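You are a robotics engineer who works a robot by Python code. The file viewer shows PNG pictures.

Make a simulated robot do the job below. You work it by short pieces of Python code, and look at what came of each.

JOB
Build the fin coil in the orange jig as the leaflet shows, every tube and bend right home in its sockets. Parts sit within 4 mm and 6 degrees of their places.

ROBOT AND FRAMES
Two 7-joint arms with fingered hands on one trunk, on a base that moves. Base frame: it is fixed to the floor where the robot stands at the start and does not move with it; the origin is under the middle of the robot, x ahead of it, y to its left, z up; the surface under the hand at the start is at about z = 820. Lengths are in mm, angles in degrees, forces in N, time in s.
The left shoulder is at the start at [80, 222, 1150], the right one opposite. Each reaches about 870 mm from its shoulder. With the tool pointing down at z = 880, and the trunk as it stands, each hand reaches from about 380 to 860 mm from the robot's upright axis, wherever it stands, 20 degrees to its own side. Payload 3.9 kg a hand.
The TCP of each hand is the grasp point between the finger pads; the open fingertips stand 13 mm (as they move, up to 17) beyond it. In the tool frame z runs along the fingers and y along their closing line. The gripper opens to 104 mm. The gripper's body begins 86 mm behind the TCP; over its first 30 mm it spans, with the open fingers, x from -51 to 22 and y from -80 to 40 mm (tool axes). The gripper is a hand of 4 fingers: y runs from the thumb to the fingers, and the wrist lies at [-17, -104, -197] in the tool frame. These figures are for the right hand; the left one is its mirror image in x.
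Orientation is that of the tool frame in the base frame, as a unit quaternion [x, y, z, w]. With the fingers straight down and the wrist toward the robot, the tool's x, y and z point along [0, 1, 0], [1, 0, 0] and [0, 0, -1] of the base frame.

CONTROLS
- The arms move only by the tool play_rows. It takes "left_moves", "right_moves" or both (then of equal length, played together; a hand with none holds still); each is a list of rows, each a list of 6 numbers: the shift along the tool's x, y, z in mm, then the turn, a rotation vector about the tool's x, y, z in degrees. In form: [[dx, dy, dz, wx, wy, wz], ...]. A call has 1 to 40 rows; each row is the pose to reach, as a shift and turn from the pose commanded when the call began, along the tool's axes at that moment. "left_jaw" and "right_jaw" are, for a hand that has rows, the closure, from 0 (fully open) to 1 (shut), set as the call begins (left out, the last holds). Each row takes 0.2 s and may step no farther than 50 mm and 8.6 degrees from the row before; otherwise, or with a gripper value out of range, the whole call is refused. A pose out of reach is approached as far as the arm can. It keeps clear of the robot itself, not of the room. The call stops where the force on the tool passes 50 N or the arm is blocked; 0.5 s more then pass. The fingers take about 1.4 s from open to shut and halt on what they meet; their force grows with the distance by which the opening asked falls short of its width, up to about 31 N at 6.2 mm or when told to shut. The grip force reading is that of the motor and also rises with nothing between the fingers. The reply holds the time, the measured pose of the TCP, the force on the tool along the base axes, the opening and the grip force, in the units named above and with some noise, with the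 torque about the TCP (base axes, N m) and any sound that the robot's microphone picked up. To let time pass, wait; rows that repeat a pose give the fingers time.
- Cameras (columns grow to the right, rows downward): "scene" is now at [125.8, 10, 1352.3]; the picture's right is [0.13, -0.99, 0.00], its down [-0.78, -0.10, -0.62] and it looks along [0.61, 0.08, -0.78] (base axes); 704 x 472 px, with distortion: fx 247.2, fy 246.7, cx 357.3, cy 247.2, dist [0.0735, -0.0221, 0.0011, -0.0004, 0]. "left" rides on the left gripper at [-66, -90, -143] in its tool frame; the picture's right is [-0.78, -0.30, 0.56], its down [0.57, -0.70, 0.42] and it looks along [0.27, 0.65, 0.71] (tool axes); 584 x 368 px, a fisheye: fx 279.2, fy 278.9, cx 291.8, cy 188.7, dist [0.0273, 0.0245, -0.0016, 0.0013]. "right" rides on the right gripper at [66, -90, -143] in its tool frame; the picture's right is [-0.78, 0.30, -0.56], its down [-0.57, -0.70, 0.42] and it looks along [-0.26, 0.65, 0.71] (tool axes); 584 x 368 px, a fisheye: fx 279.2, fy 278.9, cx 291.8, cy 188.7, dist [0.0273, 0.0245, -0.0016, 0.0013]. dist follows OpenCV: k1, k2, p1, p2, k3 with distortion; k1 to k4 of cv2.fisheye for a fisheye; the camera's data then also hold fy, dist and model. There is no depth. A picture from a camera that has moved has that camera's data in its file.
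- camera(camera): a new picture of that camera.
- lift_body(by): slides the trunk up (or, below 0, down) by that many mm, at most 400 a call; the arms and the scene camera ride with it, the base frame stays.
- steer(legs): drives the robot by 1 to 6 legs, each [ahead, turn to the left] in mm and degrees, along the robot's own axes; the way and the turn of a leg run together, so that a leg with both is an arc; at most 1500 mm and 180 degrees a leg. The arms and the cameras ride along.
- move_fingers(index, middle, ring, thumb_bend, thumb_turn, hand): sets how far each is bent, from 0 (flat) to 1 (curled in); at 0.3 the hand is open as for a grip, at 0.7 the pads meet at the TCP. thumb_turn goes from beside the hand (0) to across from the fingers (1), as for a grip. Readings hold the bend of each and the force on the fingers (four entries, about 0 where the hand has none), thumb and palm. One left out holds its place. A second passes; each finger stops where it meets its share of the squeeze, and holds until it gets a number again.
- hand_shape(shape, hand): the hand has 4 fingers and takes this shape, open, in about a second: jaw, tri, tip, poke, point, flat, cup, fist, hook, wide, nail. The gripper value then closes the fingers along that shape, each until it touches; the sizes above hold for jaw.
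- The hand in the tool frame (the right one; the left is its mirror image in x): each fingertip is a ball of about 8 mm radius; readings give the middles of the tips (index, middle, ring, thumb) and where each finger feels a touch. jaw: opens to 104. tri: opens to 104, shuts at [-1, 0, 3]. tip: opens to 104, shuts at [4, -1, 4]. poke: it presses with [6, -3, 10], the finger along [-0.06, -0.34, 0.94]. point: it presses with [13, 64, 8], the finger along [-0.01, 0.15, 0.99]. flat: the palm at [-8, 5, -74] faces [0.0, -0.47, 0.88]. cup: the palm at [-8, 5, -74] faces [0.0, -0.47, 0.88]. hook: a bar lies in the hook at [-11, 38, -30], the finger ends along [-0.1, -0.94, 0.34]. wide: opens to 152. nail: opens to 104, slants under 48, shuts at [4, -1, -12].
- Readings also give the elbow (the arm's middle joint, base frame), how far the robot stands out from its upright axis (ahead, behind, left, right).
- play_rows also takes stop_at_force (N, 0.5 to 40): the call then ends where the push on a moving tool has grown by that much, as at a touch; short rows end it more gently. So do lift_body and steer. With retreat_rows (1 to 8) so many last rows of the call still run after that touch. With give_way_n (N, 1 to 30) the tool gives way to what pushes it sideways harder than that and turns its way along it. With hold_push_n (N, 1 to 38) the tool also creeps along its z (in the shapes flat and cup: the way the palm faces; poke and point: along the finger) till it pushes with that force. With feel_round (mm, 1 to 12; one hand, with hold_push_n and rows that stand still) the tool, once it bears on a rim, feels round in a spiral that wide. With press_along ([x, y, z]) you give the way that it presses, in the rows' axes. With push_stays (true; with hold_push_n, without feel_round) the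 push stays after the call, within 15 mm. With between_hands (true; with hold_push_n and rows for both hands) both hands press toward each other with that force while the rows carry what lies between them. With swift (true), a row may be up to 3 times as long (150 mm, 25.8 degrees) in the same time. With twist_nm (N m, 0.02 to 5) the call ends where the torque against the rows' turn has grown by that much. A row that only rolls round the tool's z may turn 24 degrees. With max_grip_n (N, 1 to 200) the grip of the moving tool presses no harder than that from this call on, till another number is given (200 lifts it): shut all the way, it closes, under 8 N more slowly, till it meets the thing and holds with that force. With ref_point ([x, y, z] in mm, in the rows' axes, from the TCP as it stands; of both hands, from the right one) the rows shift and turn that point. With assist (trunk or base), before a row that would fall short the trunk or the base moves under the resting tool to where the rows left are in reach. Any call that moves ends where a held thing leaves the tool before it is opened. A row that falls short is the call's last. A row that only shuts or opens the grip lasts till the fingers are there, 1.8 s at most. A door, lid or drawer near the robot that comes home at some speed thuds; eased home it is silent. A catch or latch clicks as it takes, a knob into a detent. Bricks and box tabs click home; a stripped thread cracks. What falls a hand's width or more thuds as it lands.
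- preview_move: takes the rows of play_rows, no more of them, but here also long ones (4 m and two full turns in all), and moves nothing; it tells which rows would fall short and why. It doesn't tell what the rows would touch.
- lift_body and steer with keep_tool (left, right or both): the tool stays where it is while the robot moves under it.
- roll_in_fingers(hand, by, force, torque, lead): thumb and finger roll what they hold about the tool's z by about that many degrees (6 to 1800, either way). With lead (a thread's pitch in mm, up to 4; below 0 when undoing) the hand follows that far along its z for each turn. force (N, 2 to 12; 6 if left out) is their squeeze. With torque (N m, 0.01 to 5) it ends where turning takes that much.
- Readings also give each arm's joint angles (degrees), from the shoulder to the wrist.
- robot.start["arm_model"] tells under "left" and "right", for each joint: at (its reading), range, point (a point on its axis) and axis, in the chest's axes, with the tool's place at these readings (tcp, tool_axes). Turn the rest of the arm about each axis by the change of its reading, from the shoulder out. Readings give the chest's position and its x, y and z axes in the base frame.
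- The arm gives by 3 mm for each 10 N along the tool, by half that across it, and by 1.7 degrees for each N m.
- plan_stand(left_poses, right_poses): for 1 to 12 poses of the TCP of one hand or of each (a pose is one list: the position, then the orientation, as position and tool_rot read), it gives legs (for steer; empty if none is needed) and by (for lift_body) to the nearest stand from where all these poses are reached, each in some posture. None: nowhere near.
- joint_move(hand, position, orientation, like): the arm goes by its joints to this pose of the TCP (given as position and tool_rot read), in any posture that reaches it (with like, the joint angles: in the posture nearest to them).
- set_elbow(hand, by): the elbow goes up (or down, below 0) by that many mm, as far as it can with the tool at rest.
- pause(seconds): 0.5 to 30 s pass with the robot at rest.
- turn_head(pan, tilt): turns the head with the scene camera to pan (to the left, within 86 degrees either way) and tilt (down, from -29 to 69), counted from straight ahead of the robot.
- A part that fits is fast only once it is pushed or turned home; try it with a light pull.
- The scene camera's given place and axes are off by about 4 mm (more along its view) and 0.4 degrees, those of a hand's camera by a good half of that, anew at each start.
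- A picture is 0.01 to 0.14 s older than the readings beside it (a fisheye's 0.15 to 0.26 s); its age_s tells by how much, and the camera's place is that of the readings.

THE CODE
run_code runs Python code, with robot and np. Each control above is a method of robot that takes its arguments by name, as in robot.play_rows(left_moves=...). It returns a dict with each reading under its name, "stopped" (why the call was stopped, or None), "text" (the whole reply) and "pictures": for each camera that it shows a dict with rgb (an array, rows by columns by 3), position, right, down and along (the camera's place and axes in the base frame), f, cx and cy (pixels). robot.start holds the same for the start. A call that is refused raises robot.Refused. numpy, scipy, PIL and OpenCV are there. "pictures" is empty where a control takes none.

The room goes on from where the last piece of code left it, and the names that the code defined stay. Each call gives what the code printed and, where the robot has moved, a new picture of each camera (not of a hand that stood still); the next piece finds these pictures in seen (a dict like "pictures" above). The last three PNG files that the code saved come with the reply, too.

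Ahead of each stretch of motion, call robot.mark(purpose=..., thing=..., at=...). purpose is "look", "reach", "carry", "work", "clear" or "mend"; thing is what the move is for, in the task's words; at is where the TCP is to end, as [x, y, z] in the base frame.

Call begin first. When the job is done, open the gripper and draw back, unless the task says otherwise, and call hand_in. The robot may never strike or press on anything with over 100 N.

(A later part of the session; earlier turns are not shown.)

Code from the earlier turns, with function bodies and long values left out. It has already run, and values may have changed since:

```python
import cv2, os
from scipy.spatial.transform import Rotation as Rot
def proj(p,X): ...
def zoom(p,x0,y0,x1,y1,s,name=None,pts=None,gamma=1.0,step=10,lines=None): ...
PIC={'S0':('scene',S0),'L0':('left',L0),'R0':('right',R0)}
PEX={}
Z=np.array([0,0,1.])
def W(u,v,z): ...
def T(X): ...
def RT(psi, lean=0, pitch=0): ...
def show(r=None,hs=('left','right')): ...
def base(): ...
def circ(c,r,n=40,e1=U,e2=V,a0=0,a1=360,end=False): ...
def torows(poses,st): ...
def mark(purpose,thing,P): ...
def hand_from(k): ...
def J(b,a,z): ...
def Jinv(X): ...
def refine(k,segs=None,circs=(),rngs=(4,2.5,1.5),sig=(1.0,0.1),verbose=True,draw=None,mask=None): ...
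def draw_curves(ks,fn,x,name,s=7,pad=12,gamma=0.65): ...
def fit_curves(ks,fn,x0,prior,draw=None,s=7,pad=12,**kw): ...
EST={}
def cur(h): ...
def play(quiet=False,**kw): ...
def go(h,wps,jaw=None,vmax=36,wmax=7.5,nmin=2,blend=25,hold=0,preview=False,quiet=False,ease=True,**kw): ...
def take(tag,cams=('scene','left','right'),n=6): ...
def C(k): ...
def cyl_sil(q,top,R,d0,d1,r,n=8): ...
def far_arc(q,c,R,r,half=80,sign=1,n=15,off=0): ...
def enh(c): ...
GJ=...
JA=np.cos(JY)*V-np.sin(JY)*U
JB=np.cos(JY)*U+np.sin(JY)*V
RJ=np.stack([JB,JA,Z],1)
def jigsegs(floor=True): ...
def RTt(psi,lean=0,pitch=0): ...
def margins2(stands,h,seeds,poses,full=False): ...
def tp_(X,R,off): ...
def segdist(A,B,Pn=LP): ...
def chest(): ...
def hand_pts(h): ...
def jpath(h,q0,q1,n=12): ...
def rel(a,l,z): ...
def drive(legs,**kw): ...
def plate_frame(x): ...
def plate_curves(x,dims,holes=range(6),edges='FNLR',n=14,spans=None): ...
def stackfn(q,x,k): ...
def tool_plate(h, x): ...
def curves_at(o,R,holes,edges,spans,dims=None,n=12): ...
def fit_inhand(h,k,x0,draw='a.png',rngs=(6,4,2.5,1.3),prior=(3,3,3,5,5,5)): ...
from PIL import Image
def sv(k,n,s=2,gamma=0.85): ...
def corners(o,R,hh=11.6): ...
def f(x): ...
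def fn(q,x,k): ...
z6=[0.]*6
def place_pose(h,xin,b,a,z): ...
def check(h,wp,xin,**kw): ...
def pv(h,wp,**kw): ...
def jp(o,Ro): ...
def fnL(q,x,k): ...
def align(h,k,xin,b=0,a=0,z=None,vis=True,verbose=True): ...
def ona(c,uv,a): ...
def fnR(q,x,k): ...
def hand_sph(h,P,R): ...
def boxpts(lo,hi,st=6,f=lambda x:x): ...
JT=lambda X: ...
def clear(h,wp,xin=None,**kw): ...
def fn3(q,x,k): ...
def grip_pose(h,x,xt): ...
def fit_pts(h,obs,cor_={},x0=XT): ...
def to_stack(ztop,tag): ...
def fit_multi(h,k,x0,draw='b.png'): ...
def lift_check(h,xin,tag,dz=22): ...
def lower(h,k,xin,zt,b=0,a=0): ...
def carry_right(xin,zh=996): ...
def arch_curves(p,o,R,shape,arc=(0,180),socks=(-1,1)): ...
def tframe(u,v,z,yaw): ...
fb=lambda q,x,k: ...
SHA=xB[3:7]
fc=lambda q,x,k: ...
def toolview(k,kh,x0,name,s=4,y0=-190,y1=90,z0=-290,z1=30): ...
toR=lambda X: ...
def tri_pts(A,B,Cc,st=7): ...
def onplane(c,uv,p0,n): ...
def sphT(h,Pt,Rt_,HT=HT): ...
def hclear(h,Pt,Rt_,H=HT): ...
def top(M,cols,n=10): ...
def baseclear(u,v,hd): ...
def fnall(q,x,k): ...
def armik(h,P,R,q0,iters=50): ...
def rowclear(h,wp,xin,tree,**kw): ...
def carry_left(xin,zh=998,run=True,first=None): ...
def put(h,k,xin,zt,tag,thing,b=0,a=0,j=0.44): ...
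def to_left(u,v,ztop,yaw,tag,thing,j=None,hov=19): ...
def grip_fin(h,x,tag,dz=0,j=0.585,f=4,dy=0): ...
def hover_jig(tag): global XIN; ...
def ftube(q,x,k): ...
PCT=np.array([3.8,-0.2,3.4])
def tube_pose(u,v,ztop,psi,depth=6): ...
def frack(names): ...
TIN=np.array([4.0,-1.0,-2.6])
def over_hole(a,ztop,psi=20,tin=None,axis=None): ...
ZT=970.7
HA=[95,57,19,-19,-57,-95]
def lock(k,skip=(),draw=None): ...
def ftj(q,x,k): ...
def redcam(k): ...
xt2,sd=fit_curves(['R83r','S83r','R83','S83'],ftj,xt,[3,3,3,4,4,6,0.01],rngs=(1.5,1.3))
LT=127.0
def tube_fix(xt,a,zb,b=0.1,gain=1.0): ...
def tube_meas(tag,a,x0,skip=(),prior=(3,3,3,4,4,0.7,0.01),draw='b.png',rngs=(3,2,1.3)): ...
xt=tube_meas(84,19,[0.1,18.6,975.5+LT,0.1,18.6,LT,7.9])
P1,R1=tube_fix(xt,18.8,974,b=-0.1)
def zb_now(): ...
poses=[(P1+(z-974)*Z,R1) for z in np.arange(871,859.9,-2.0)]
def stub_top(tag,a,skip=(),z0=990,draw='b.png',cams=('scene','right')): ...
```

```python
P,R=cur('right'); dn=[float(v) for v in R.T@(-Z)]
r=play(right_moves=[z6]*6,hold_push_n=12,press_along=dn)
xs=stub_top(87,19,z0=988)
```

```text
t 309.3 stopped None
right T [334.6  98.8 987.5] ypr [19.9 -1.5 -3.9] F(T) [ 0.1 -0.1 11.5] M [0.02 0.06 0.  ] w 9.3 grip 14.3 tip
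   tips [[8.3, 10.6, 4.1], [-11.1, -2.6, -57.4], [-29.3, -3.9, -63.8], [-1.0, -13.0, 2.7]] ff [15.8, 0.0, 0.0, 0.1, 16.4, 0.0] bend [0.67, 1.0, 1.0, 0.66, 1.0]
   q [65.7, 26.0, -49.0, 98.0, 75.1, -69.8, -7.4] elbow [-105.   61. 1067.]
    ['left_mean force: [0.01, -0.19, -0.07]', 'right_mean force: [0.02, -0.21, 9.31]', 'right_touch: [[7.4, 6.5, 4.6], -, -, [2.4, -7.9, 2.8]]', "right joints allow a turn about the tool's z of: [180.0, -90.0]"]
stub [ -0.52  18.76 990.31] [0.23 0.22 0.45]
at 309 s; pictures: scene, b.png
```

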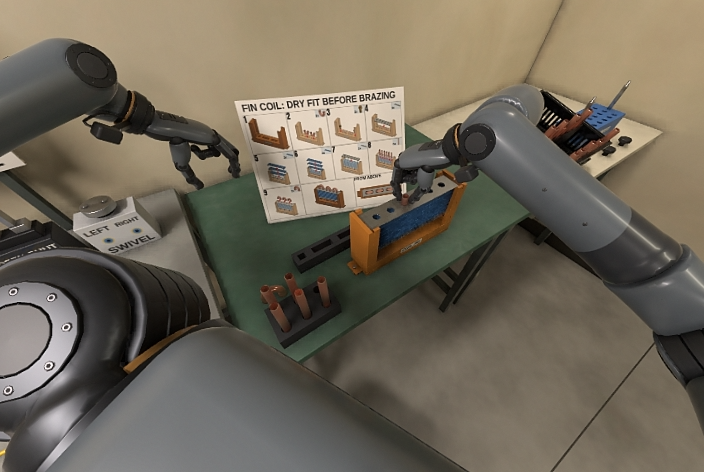

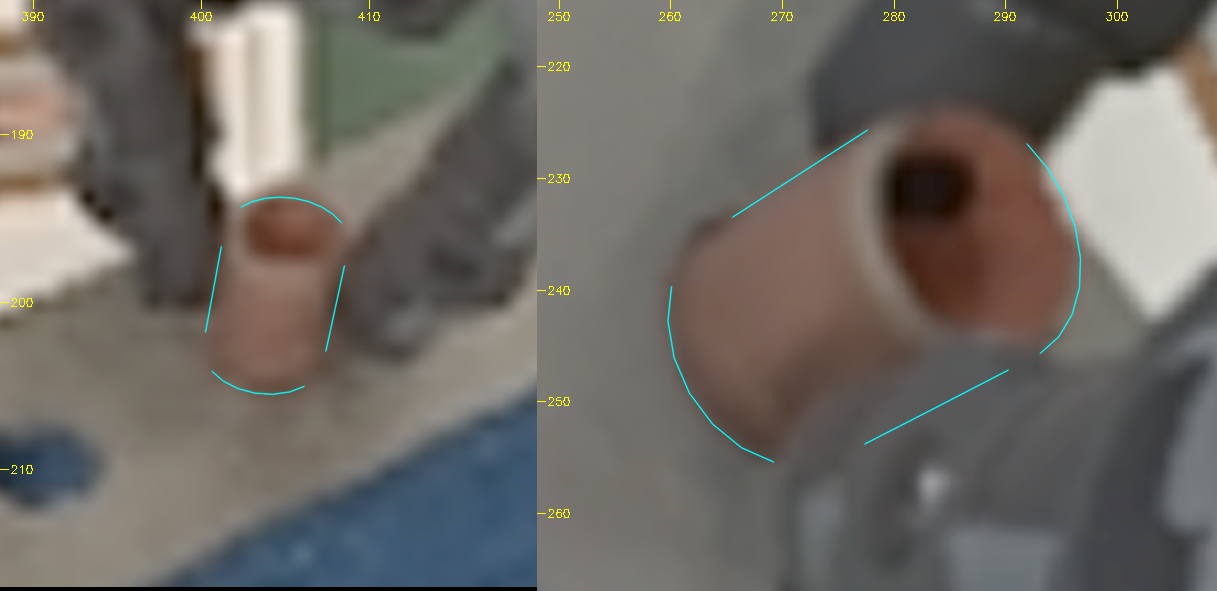

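```python
ims=[]
for k in ('R38','R37','L37'):
    c=C(k); row=[]
    for a in (95,57,19):
        uv=proj(c,J(0,a,868))[0]; w=17 if k=='R38' else 13
        L=[proj(c,circ(J(0,a,z),r_,30,JB,JA,end=True)) for z,r_ in((871.5,9.3),)]
        row.append(cv2.resize(zoom(c,uv[0]-w,uv[1]-w,uv[0]+w,uv[1]+w,420/(2*w),None,gamma=0.55,lines=L,pts=proj(c,np.array([J(0,a,z) for z in(871.5,863.5,859.5)]))),(420,420)))
    ims.append(np.concatenate(row,1))
Image.fromarray(np.concatenate(ims,0)).save('a.png'); print([k for k in PIC if k[0] in 'RL'])
```

```text
['L0', 'R0', 'L1', 'R1', 'R2', 'L3', 'R3', 'L4', 'R4', 'L5', 'R5', 'L6', 'R6', 'L7', 'R7', 'R8', 'L8', 'R9', 'L10', 'R10', 'L11', 'L12', 'R12', 'L13', 'R13', 'L14', 'R14', 'R15', 'R16', 'L17', 'R17', 'L18', 'R18', 'L19', 'L20', 'R20', 'L21', 'R21', 'L22', 'R22', 'L24', 'R24', 'R25', 'R26', 'R27', 'R28', 'R29', 'R30', 'R31', 'L31', 'R32', 'R33', 'R34', 'R35', 'R36', 'L37', 'R37', 'R38', 'R39', 'R40', 'L40', 'R41', 'R42', 'R43', 'R44', 'R45', 'R46', 'R47', 'R48', 'R49', 'R51', 'R52', 'R53', 'R54', 'R55', 'R56', 'R57', 'R58', 'R59', 'R60', 'R61', 'L62', 'L63', 'R63', 'L64', 'L65', 'L66', 'L67', 'L68', 'L69', 'L70', 'L71', 'L72', 'L73', 'L74', 'L75', 'L76', 'L77', 'L78', 'L79', 'L80', 'R80', 'L81', 'R81', 'R82', 'L83', 'R83', 'R84', 'R85', 'R86', 'R87']
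at 309 s; pictures: a.png
```

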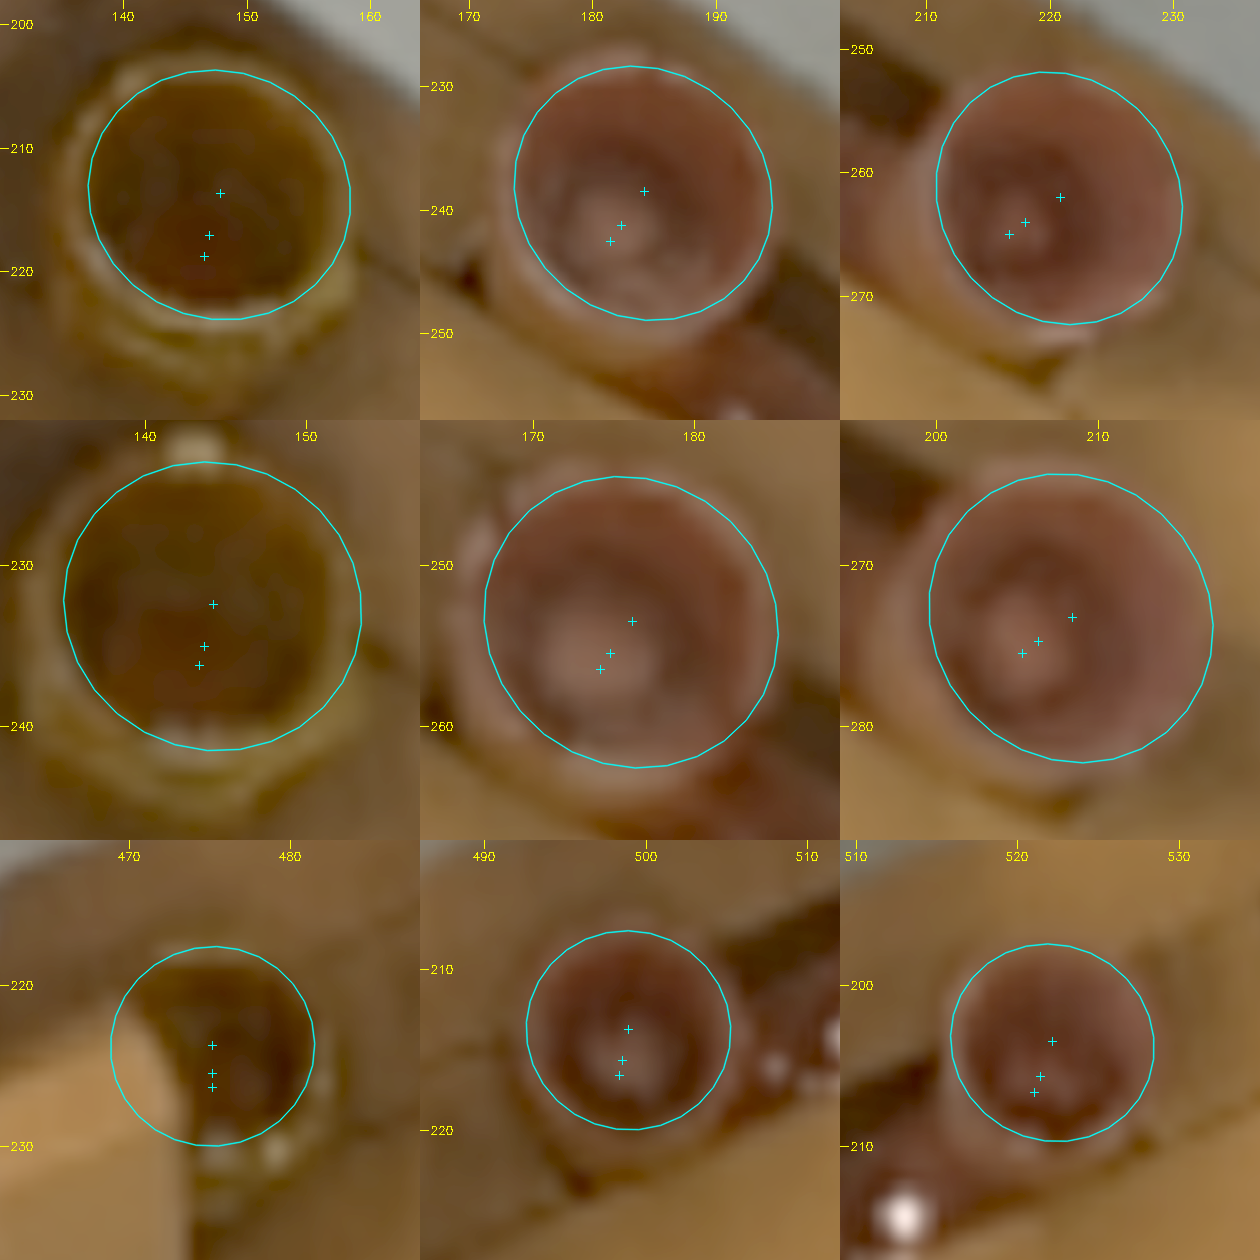

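```python
r=play(right_moves=[z6]*7,right_jaw=1.0,max_grip_n=28,hold_push_n=24,press_along=dn)
xs=stub_top(88,19,z0=989)
```

```text
t 311.2 stopped None
right T [343.2 102.  981.2] ypr [19.7 -1.8 -4.5] F(T) [22.3  4.1 23.8] M [ 0.22  0.08 -0.15] w 6.1 grip 28.0 tip
   tips [[6.5, 0.8, 0.2], [-11.1, -0.8, -57.2], [-29.3, -3.9, -63.8], [-2.4, 9.4, -6.2]] ff [43.8, 0.0, 0.1, 0.1, 0.1, 0.0] bend [0.73, 1.0, 1.0, 0.76, 1.0]
   q [65.3, 25.4, -49.5, 97.5, 74.3, -68.3, -7.6] elbow [-104.   65. 1066.]
    ['left_mean force: [0.23, -0.05, -0.07]', 'right_mean force: [12.43, -2.01, 18.17]', 'right_touch: [[7.5, 0.1, 3.2], -, -, -]', "right joints allow a turn about the tool's z of: [180.0, -90.0]"]
stub [ -1.03  18.99 989.11] [0.26 0.16 0.52]
at 311 s; pictures: scene, right, b.png
```

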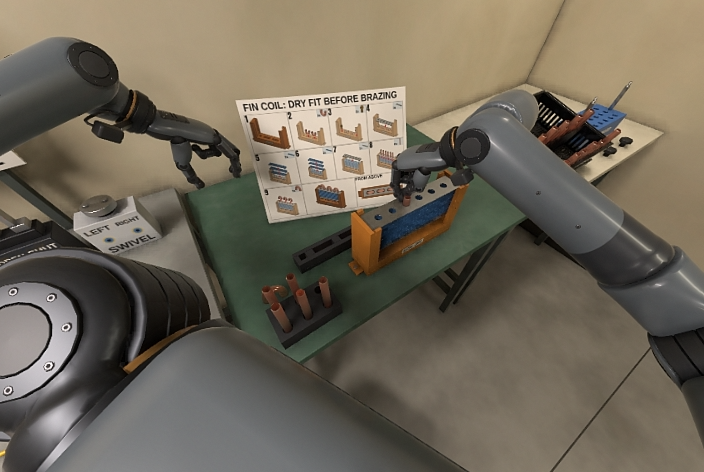

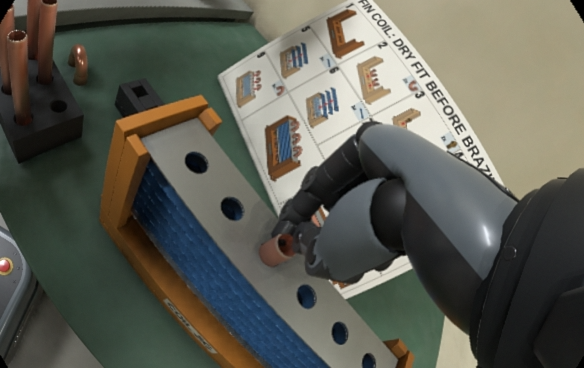

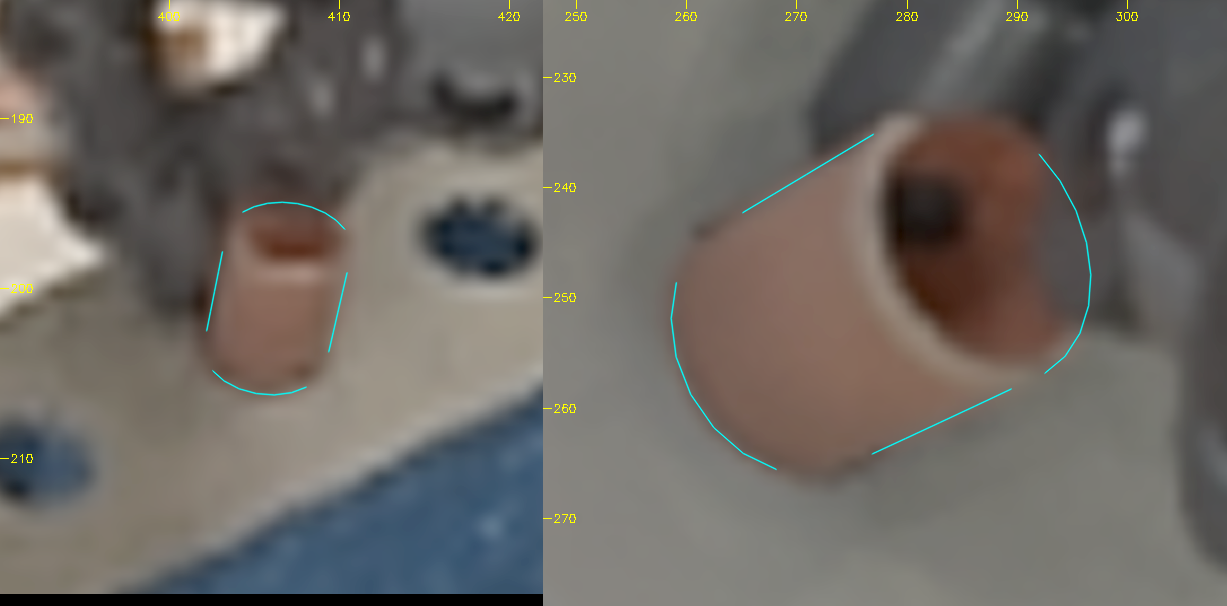

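```python
mark('mend','tube',J(0,19,1005))
P,R=cur('right')
r=play(right_moves=[z6,[0,0,-3,0,0,0],[0,0,-12,0,0,0],[0,0,-27,0,0,0]],right_jaw=0.93,max_grip_n=1.5)
xs=stub_top(89,19,z0=989); print(base())
```

```text
t 313.7 stopped None
right T [332.6  98.5 993.1] ypr [19.9 -1.5 -3.6] F(T) [ 2.3 -0.3 -0.7] M [-0.05 -0.01  0.01] w 6.4 grip 0.1 tip
   tips [[7.3, 14.2, 5.5], [-10.9, -2.8, -46.0], [-29.3, -6.7, -53.5], [2.8, -16.8, 3.8]] ff [2.3, 0.0, 0.1, 0.1, 0.0, 0.0] bend [0.63, 0.93, 0.95, 0.67, 0.99]
   q [66.1, 26.2, -48.3, 98.5, 75.6, -70.9, -7.2] elbow [-108.   60. 1072.]
    ['right_touch: [[7.4, 8.2, 4.9], -, -, -]', "right joints allow a turn about the tool's z of: [180.0, -90.0]"]
stub [ -0.71  19.52 989.99] [0.39 0.2  0.53]
(array([ -38.9,  506. , 1146. ]), np.float64(-61.87))
at 314 s; pictures: scene, right, b.png
```

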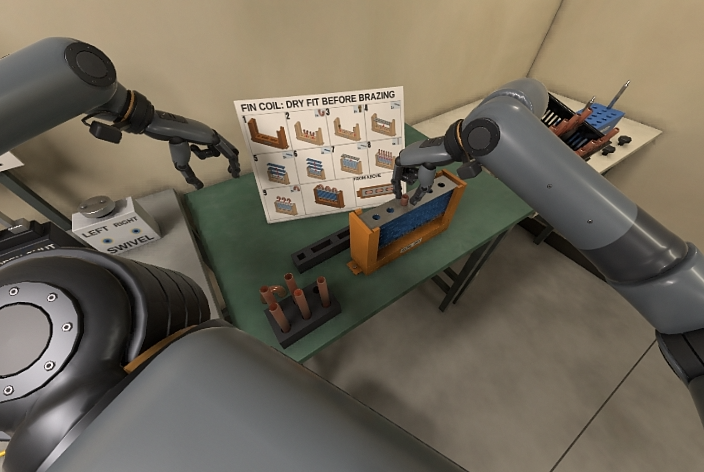

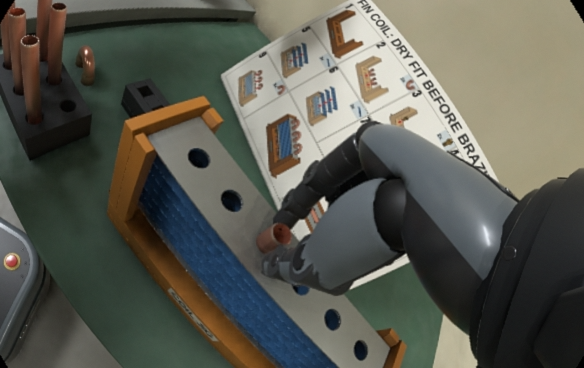

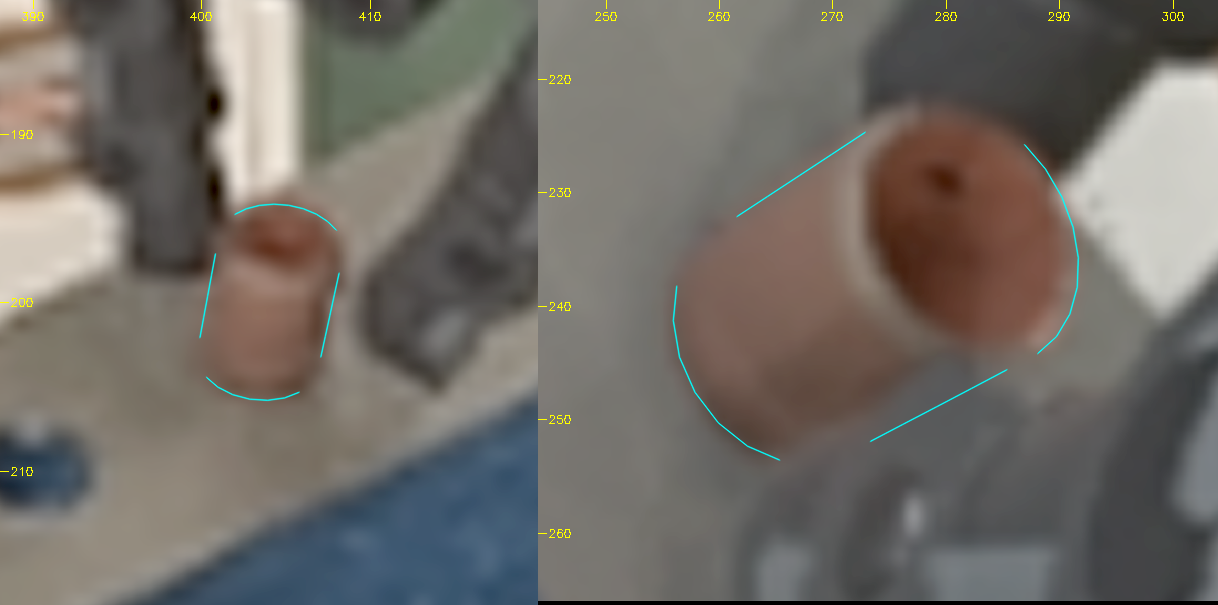

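```python
def press_pose(a,ztop,gap,psi=20): R=RT(psi,0,-2); return J(-0.3,a,ztop+gap)-R@np.array([4.4,0.9,12.0]),R
mark('work','tube',press_pose(18.8,990,0)[0])
P1,R1=press_pose(18.8,990,4)
r=go('right',[(P1,R1)],vmax=10,quiet=True)
r=play(quiet=True,right_moves=[z6]*2,right_jaw=1.0,max_grip_n=12); print(r['right_fingertips'],T(r['right_position']))
dn=[float(v) for v in R1.T@(-Z)]
r=play(right_moves=[z6]*9,hold_push_n=28,press_along=dn)
xs=stub_top(90,19,z0=989)
```

```text
[[7.8, 10.7, 4.1], [-11.5, -3.5, -56.0], [-30.5, -5.2, -63.6], [-2.8, -13.2, 2.9]] [ 334.28   99.77 1004.5 ]
t 317.7 stopped None
right T [336.2  97.2 983.4] ypr [19.7 -0.7 -2.4] F(T) [ 3.  -6.2 27.2] M [ 0.02  0.17 -0.12] w 9.8 grip 12.4 tip
   tips [[8.1, 9.9, 4.3], [-11.2, -2.2, -56.6], [-29.5, -5.0, -64.2], [-3.0, -10.0, 1.1]] ff [17.3, 0.0, 0.0, 0.0, 27.6, 0.1] bend [0.69, 1.0, 1.0, 0.67, 1.0]
   q [66.5, 24.8, -49.2, 96.1, 75.5, -71.2, -7.5] elbow [-101.   63. 1070.]
    ['left_mean force: [0.1, 0.1, -0.14]', 'right_mean force: [1.06, -2.67, 11.04]', 'right_touch: [[9.4, 6.8, 5.0], -, -, [1.0, -10.1, 7.6]]', "right joints allow a turn about the tool's z of: [170.0, -80.0]"]
stub [ -0.68  19.62 990.26] [0.4  0.28 0.62]
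at 318 s; pictures: scene, right, b.png
```

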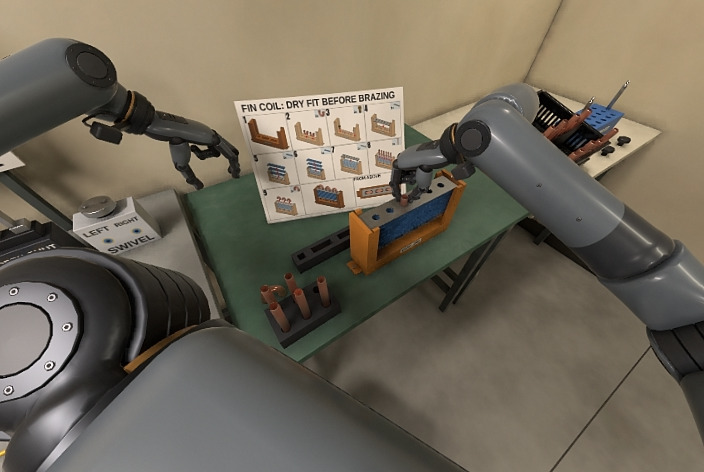

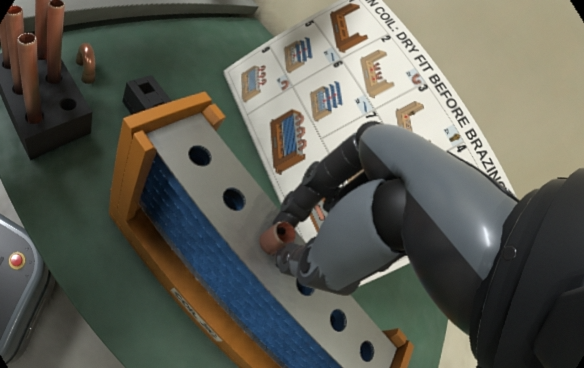

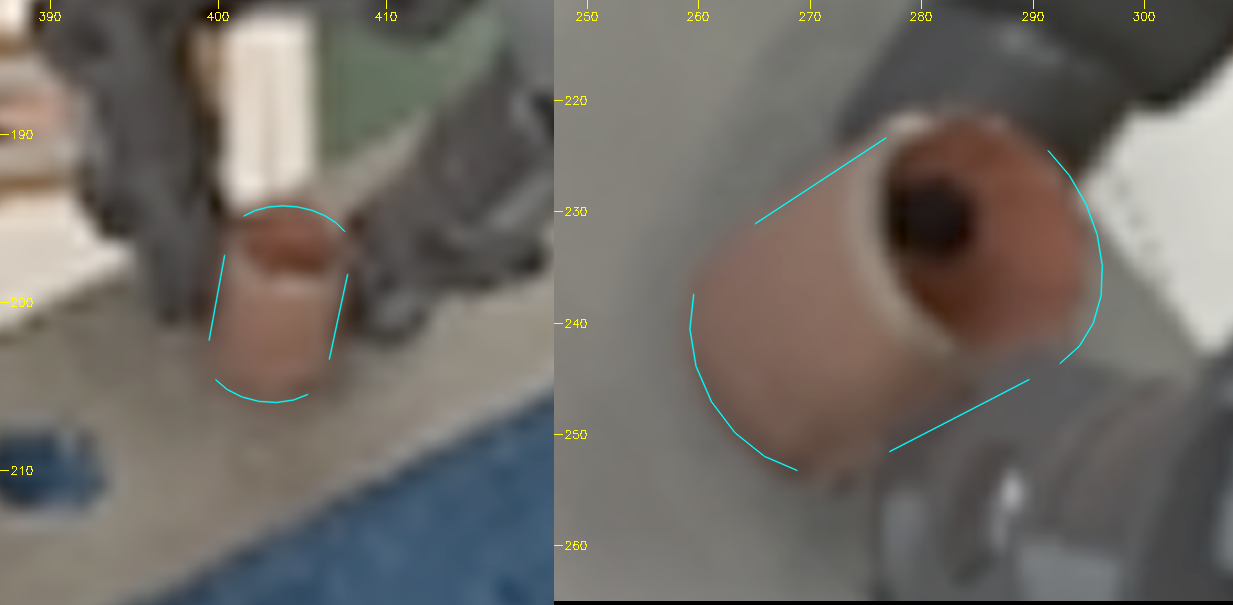

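```python
mark('clear','tube',J(0,19,1030))
r=play(right_moves=[[0,0,-7,0,0,0],[0,0,-10,0,0,0],[0,0,-22,0,0,0],[0,0,-40,0,0,0]],right_jaw=0.72)
EST.pop('right',None)
xs=stub_top(91,19,z0=989)
```

```text
t 319.0 stopped None
right T [ 332.    99.  1007.1] ypr [20.1 -0.2 -1.9] F(T) [ 0.8 -0.8 -0.5] M [-0.03 -0.02 -0.01] w 30.8 grip 0.1 tip
   tips [[9.2, 21.0, 4.2], [-11.1, -3.8, -48.7], [-30.1, -7.5, -58.2], [-1.2, -22.6, 1.8]] ff [0.0, 0.1, 0.1, 0.0, 0.0, 0.0] bend [0.6, 0.95, 0.97, 0.6, 1.0]
   q [68.6, 25.2, -47.2, 96.4, 77.8, -74.1, -6.6] elbow [ -98.   58. 1082.]
    ["right joints allow a turn about the tool's z of: [170.0, -80.0]"]
stub [ -0.84  19.03 989.37] [0.25 0.21 0.47]
at 319 s; pictures: scene, right, b.png
```

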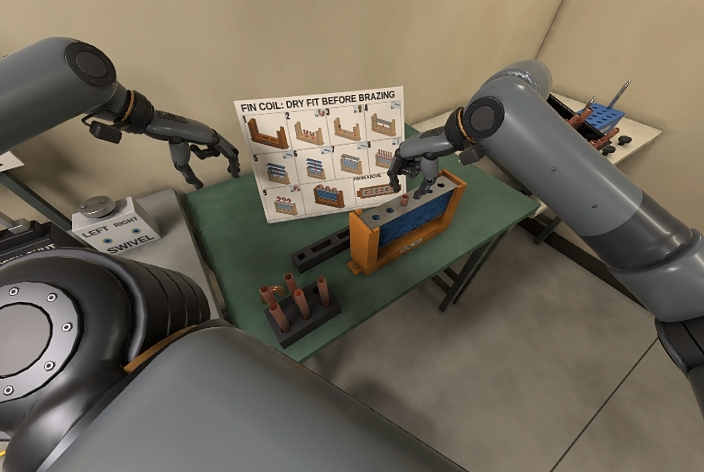

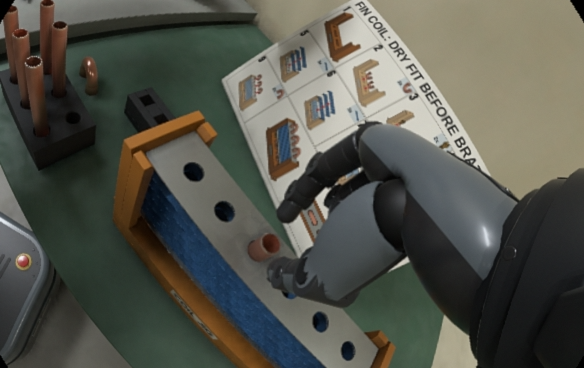

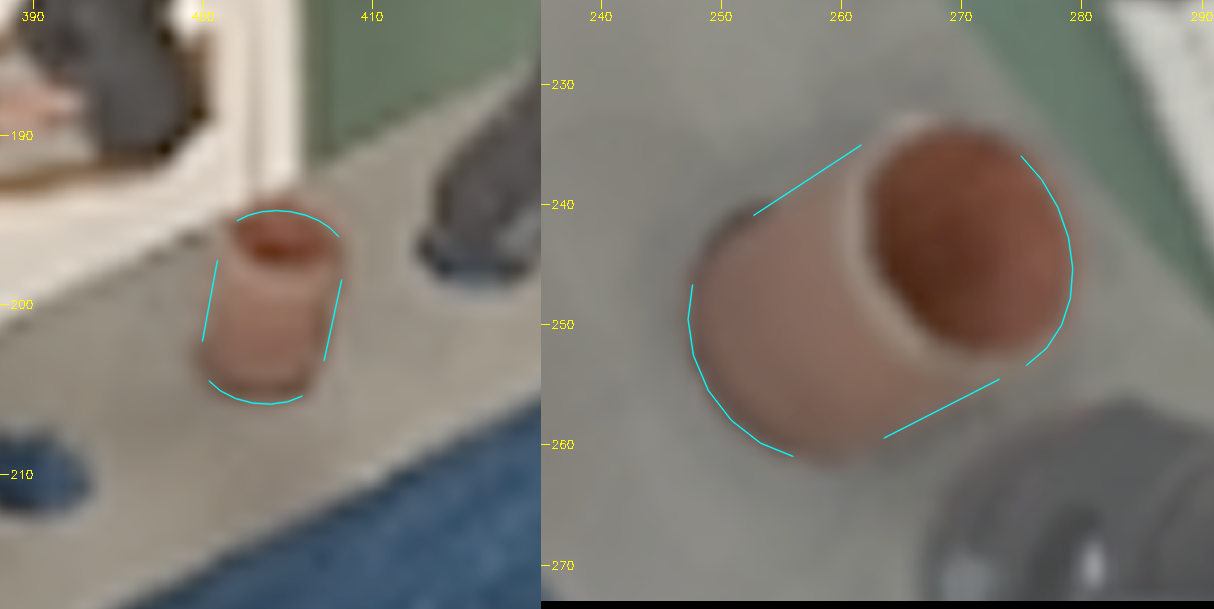

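```python
import inspect
show()
take(92,('scene','right'))
print(PCT, TIN)
from PIL import Image
Image.fromarray(PIC['S92'][1]['rgb'].astype(np.uint8)).resize((1408,944),Image.LANCZOS).save('a.png')
Image.fromarray(PIC['R92'][1]['rgb'].astype(np.uint8)).resize((1168,736),Image.LANCZOS).save('b.png')
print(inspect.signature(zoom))
print([k for k in PIC.keys()])
```

```text
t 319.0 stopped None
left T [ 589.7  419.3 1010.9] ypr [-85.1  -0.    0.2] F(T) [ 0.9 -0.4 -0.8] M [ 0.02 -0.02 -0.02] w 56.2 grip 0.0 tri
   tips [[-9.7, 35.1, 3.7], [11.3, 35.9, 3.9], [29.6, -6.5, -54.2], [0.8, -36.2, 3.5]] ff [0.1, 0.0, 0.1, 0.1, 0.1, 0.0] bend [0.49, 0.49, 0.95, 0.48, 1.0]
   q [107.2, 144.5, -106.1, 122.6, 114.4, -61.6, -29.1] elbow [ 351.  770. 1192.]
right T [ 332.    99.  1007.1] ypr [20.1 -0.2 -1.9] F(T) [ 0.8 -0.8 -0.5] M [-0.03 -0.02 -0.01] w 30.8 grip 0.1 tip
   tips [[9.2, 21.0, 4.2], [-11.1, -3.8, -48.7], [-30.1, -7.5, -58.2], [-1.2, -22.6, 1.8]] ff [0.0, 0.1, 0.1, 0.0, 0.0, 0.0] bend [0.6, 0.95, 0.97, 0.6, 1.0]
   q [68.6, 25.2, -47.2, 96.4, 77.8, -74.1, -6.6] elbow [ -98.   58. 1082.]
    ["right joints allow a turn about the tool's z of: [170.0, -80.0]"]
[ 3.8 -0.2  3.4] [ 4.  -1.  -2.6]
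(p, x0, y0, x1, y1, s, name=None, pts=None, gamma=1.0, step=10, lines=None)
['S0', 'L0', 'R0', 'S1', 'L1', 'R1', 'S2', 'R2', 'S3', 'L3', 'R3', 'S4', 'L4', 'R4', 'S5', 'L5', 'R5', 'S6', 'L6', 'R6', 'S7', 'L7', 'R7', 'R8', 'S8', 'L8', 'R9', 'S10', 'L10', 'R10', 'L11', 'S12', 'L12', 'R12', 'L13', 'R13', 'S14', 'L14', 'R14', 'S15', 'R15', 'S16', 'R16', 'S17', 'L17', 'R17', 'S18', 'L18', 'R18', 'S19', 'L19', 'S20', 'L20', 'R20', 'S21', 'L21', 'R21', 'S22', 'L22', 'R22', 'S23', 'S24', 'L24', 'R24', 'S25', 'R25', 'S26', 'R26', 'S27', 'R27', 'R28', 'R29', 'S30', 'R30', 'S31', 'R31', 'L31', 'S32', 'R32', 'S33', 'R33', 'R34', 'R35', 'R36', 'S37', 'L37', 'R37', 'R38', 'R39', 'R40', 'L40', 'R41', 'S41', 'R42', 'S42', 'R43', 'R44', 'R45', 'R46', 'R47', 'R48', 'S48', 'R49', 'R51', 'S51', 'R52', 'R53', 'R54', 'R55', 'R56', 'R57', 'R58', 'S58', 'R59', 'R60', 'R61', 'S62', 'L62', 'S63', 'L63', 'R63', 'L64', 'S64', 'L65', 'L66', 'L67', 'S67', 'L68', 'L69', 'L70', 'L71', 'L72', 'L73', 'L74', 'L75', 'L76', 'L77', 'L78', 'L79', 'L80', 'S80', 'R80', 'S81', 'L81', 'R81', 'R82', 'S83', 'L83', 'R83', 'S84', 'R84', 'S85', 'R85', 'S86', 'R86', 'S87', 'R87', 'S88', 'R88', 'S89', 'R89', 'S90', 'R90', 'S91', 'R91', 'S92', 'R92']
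at 319 s; pictures: a.png, b.png
```

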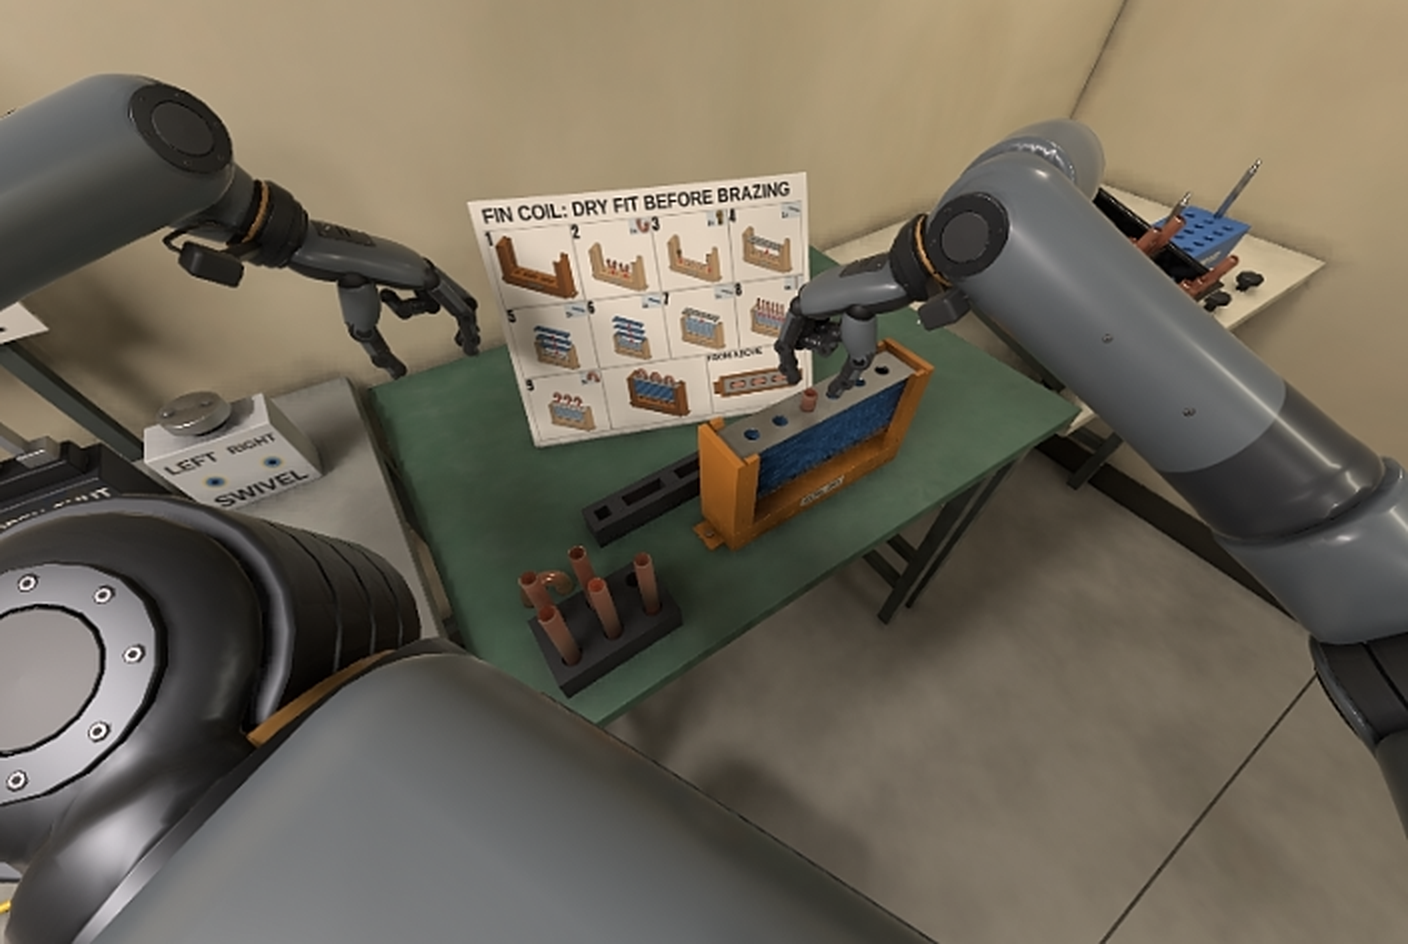

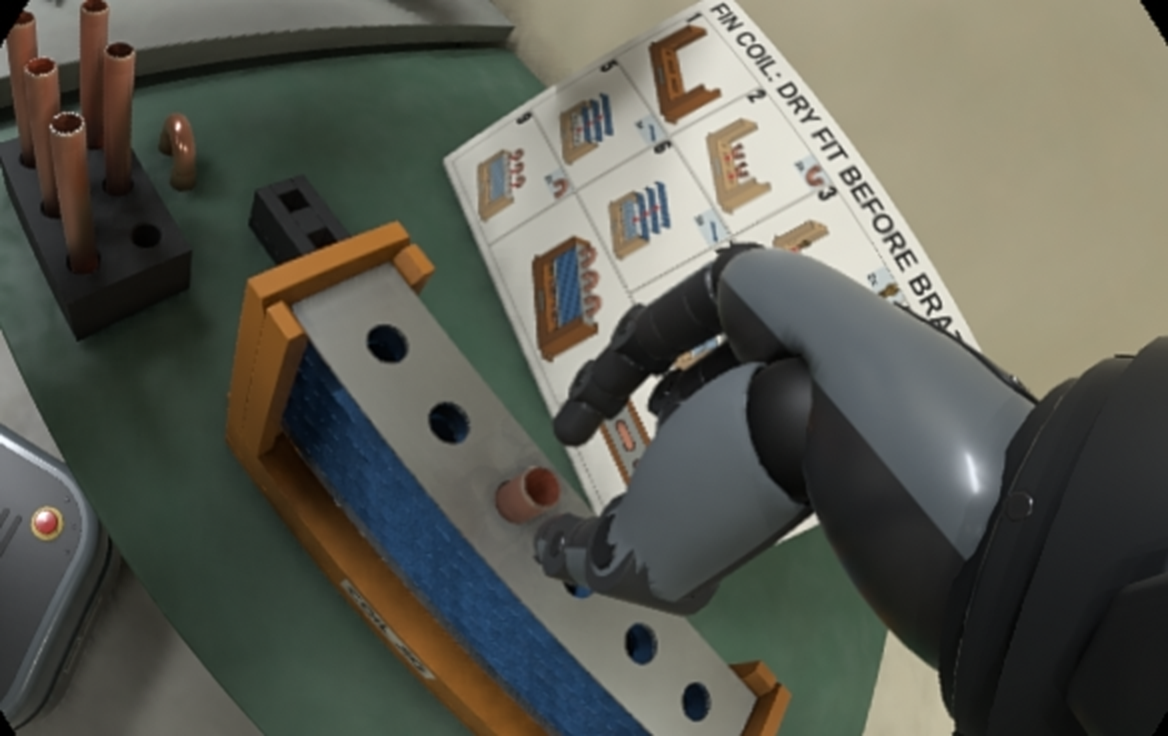

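```python
take(92,('left',),n=10); take(93,('right',),n=14)
zoom(PIC['R93'][1],225,55,320,190,9,'a.png',step=1000)
Image.fromarray(PIC['L92'][1]['rgb'].astype(np.uint8)).resize((1168,736),Image.LANCZOS).save('b.png')
```

```text
at 319 s; pictures: a.png, b.png
```

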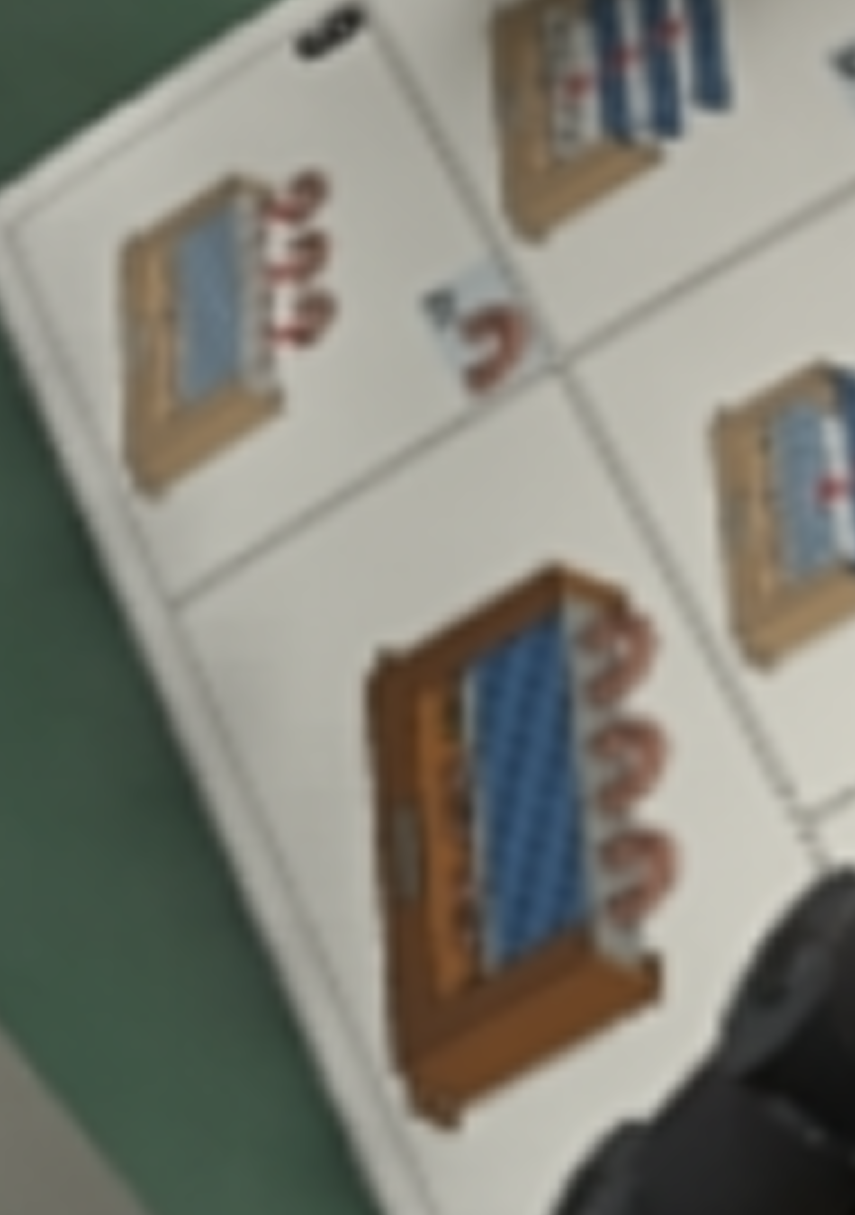

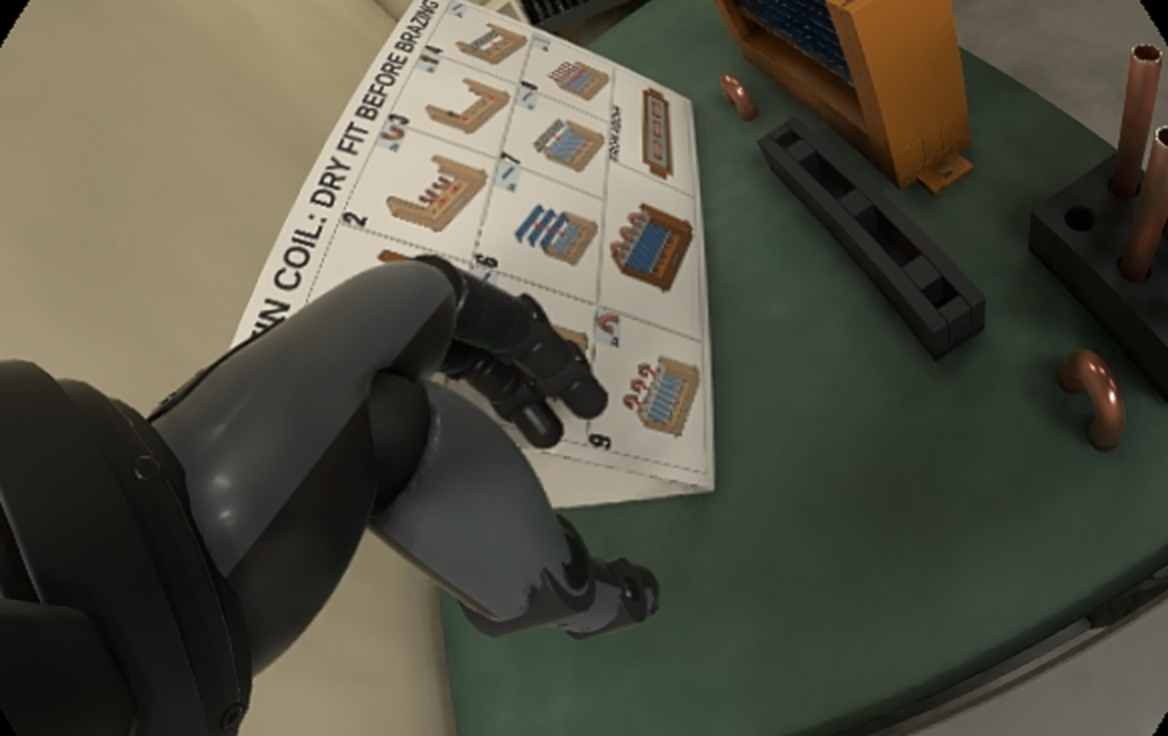

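```python
BL,BR,TL,TR=W(599,362,820),W(449,-34,820),W(735,303,1085),W(590,-87,1084)
def leafpt(s,t): return BL+np.multiply.outer(s,BR-BL)+np.multiply.outer(t,TL-BL)
res=[]
for k in PIC:
    try:
        q=C(k); X=np.array([leafpt(0.5,0.15),leafpt(0.51,0.15),leafpt(0.5,0.16)]); uv=proj(q,X)
        H,Wd=q['rgb'].shape[:2]
        if (X[0]-q['position'])@q['along']>0 and 20<uv[0,0]<Wd-20 and 20<uv[0,1]<H-20:
            res.append((round(np.linalg.norm(uv[2]-uv[0])/3.04,2),round(np.linalg.norm(uv[1]-uv[0])/4.23,2),k,uv[0].round()))
    except Exception as e: print(k,e)
res.sort(key=lambda r:-r[0]*r[1]); 
for r in res[:25]: print(r)
```

```text
(np.float64(1.15), np.float64(1.14), 'L11', array([427.,  45.]))
(np.float64(1.08), np.float64(1.08), 'L10', array([431.,  61.]))
(np.float64(1.0), np.float64(0.98), 'R9', array([349., 149.]))
(np.float64(0.97), np.float64(0.97), 'R3', array([388., 215.]))
(np.float64(0.95), np.float64(0.92), 'R8', array([362., 184.]))
(np.float64(0.91), np.float64(0.91), 'R4', array([364., 225.]))
(np.float64(0.87), np.float64(0.87), 'R2', array([352., 229.]))
(np.float64(0.86), np.float64(0.82), 'L18', array([370.,  64.]))
(np.float64(0.83), np.float64(0.82), 'R7', array([341., 200.]))
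(np.float64(0.83), np.float64(0.82), 'R17', array([385., 123.]))
(np.float64(0.83), np.float64(0.79), 'L14', array([371.,  77.]))
(np.float64(0.83), np.float64(0.78), 'L17', array([371.,  78.]))
(np.float64(0.83), np.float64(0.78), 'R39', array([286.,  73.]))
(np.float64(0.79), np.float64(0.79), 'R15', array([378., 138.]))
(np.float64(0.81), np.float64(0.77), 'R46', array([276.,  81.]))
(np.float64(0.81), np.float64(0.77), 'R47', array([276.,  81.]))
(np.float64(0.79), np.float64(0.78), 'R16', array([377., 137.]))
(np.float64(0.8), np.float64(0.76), 'L19', array([373.,  89.]))
(np.float64(0.79), np.float64(0.76), 'R56', array([271.,  86.]))
(np.float64(0.79), np.float64(0.76), 'R57', array([270.,  86.]))
(np.float64(0.77), np.float64(0.77), 'R14', array([369., 141.]))
(np.float64(0.77), np.float64(0.73), 'R6', array([363., 127.]))
(np.float64(0.76), np.float64(0.73), 'R61', array([266.,  97.]))
(np.float64(0.71), np.float64(0.75), 'R63', array([ 21., 153.]))
(np.float64(0.73), np.float64(0.71), 'R40', array([257., 106.]))
at 319 s; pictures: none, as the robot has not moved
```

```python
import cv2
def rect(k,s0=0.25,s1=0.68,t0=0.0,t1=0.33,ppm=4):
    q=C(k); nx=int((s1-s0)*423*ppm); ny=int((t1-t0)*304*ppm)
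    S,Tt=np.meshgrid(np.linspace(s0,s1,nx),np.linspace(t1,t0,ny))
    uv=proj(q,leafpt(S.ravel(),Tt.ravel())).astype(np.float32).reshape(ny,nx,2)
    return cv2.remap(q['rgb'],uv[...,0],uv[...,1],cv2.INTER_LANCZOS4)
ims=[rect(k,ppm=2.5) for k in ['L11','L10','R9','R3','R8','R4','R2','L18','R39']]
Image.fromarray(np.vstack([np.hstack(ims[i:i+3]) for i in (0,3,6)])).save('a.png')
```

```text
at 319 s; pictures: a.png
```

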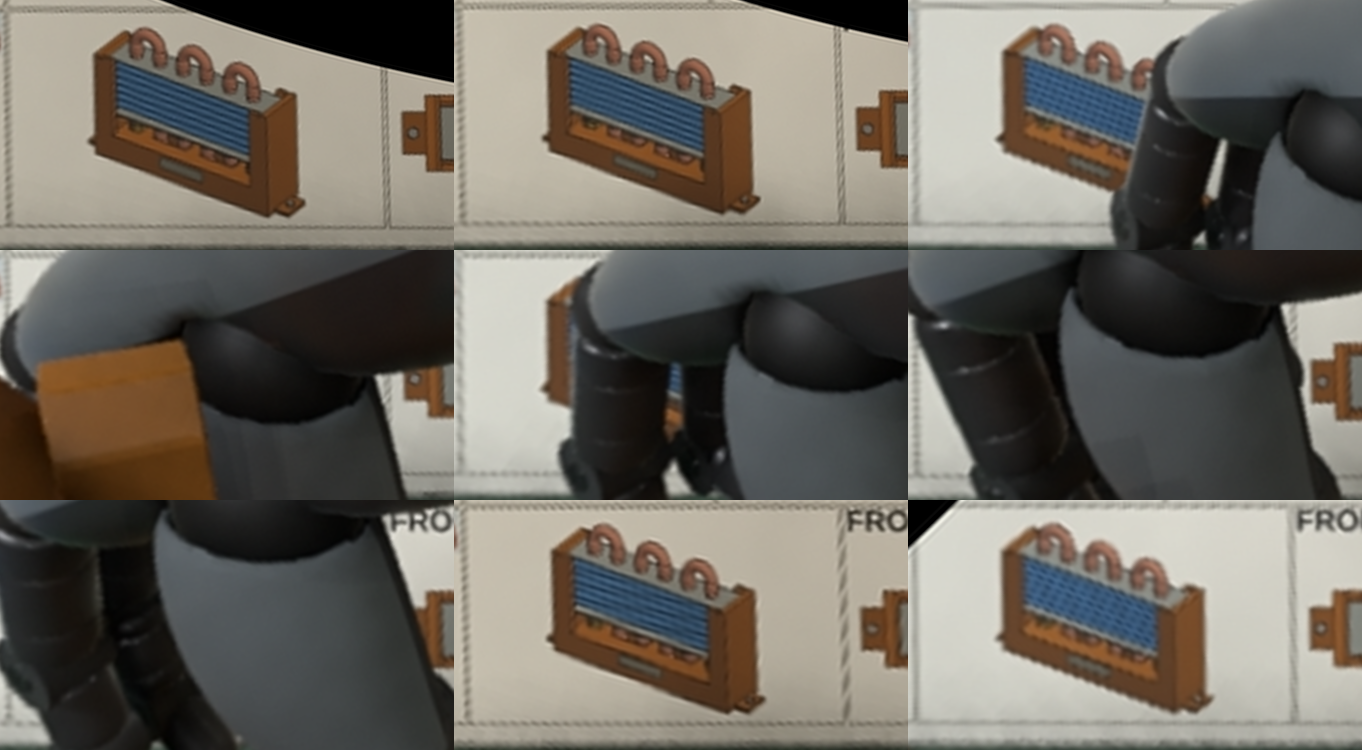

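```python
im1=rect('L11',0.32,0.55,0.03,0.31,12)
Image.fromarray((255*(im1/255.)**0.75).astype(np.uint8)).save('a.png')
print(im1.shape, GJ, SHA)
```

```text
(1021, 1167, 3) [  0.     0.     0.     0.   120.25  35.99 140.08 112.26   8.8   27.8    8.67] [13.97  7.83  9.12 14.  ]
at 319 s; pictures: a.png
```

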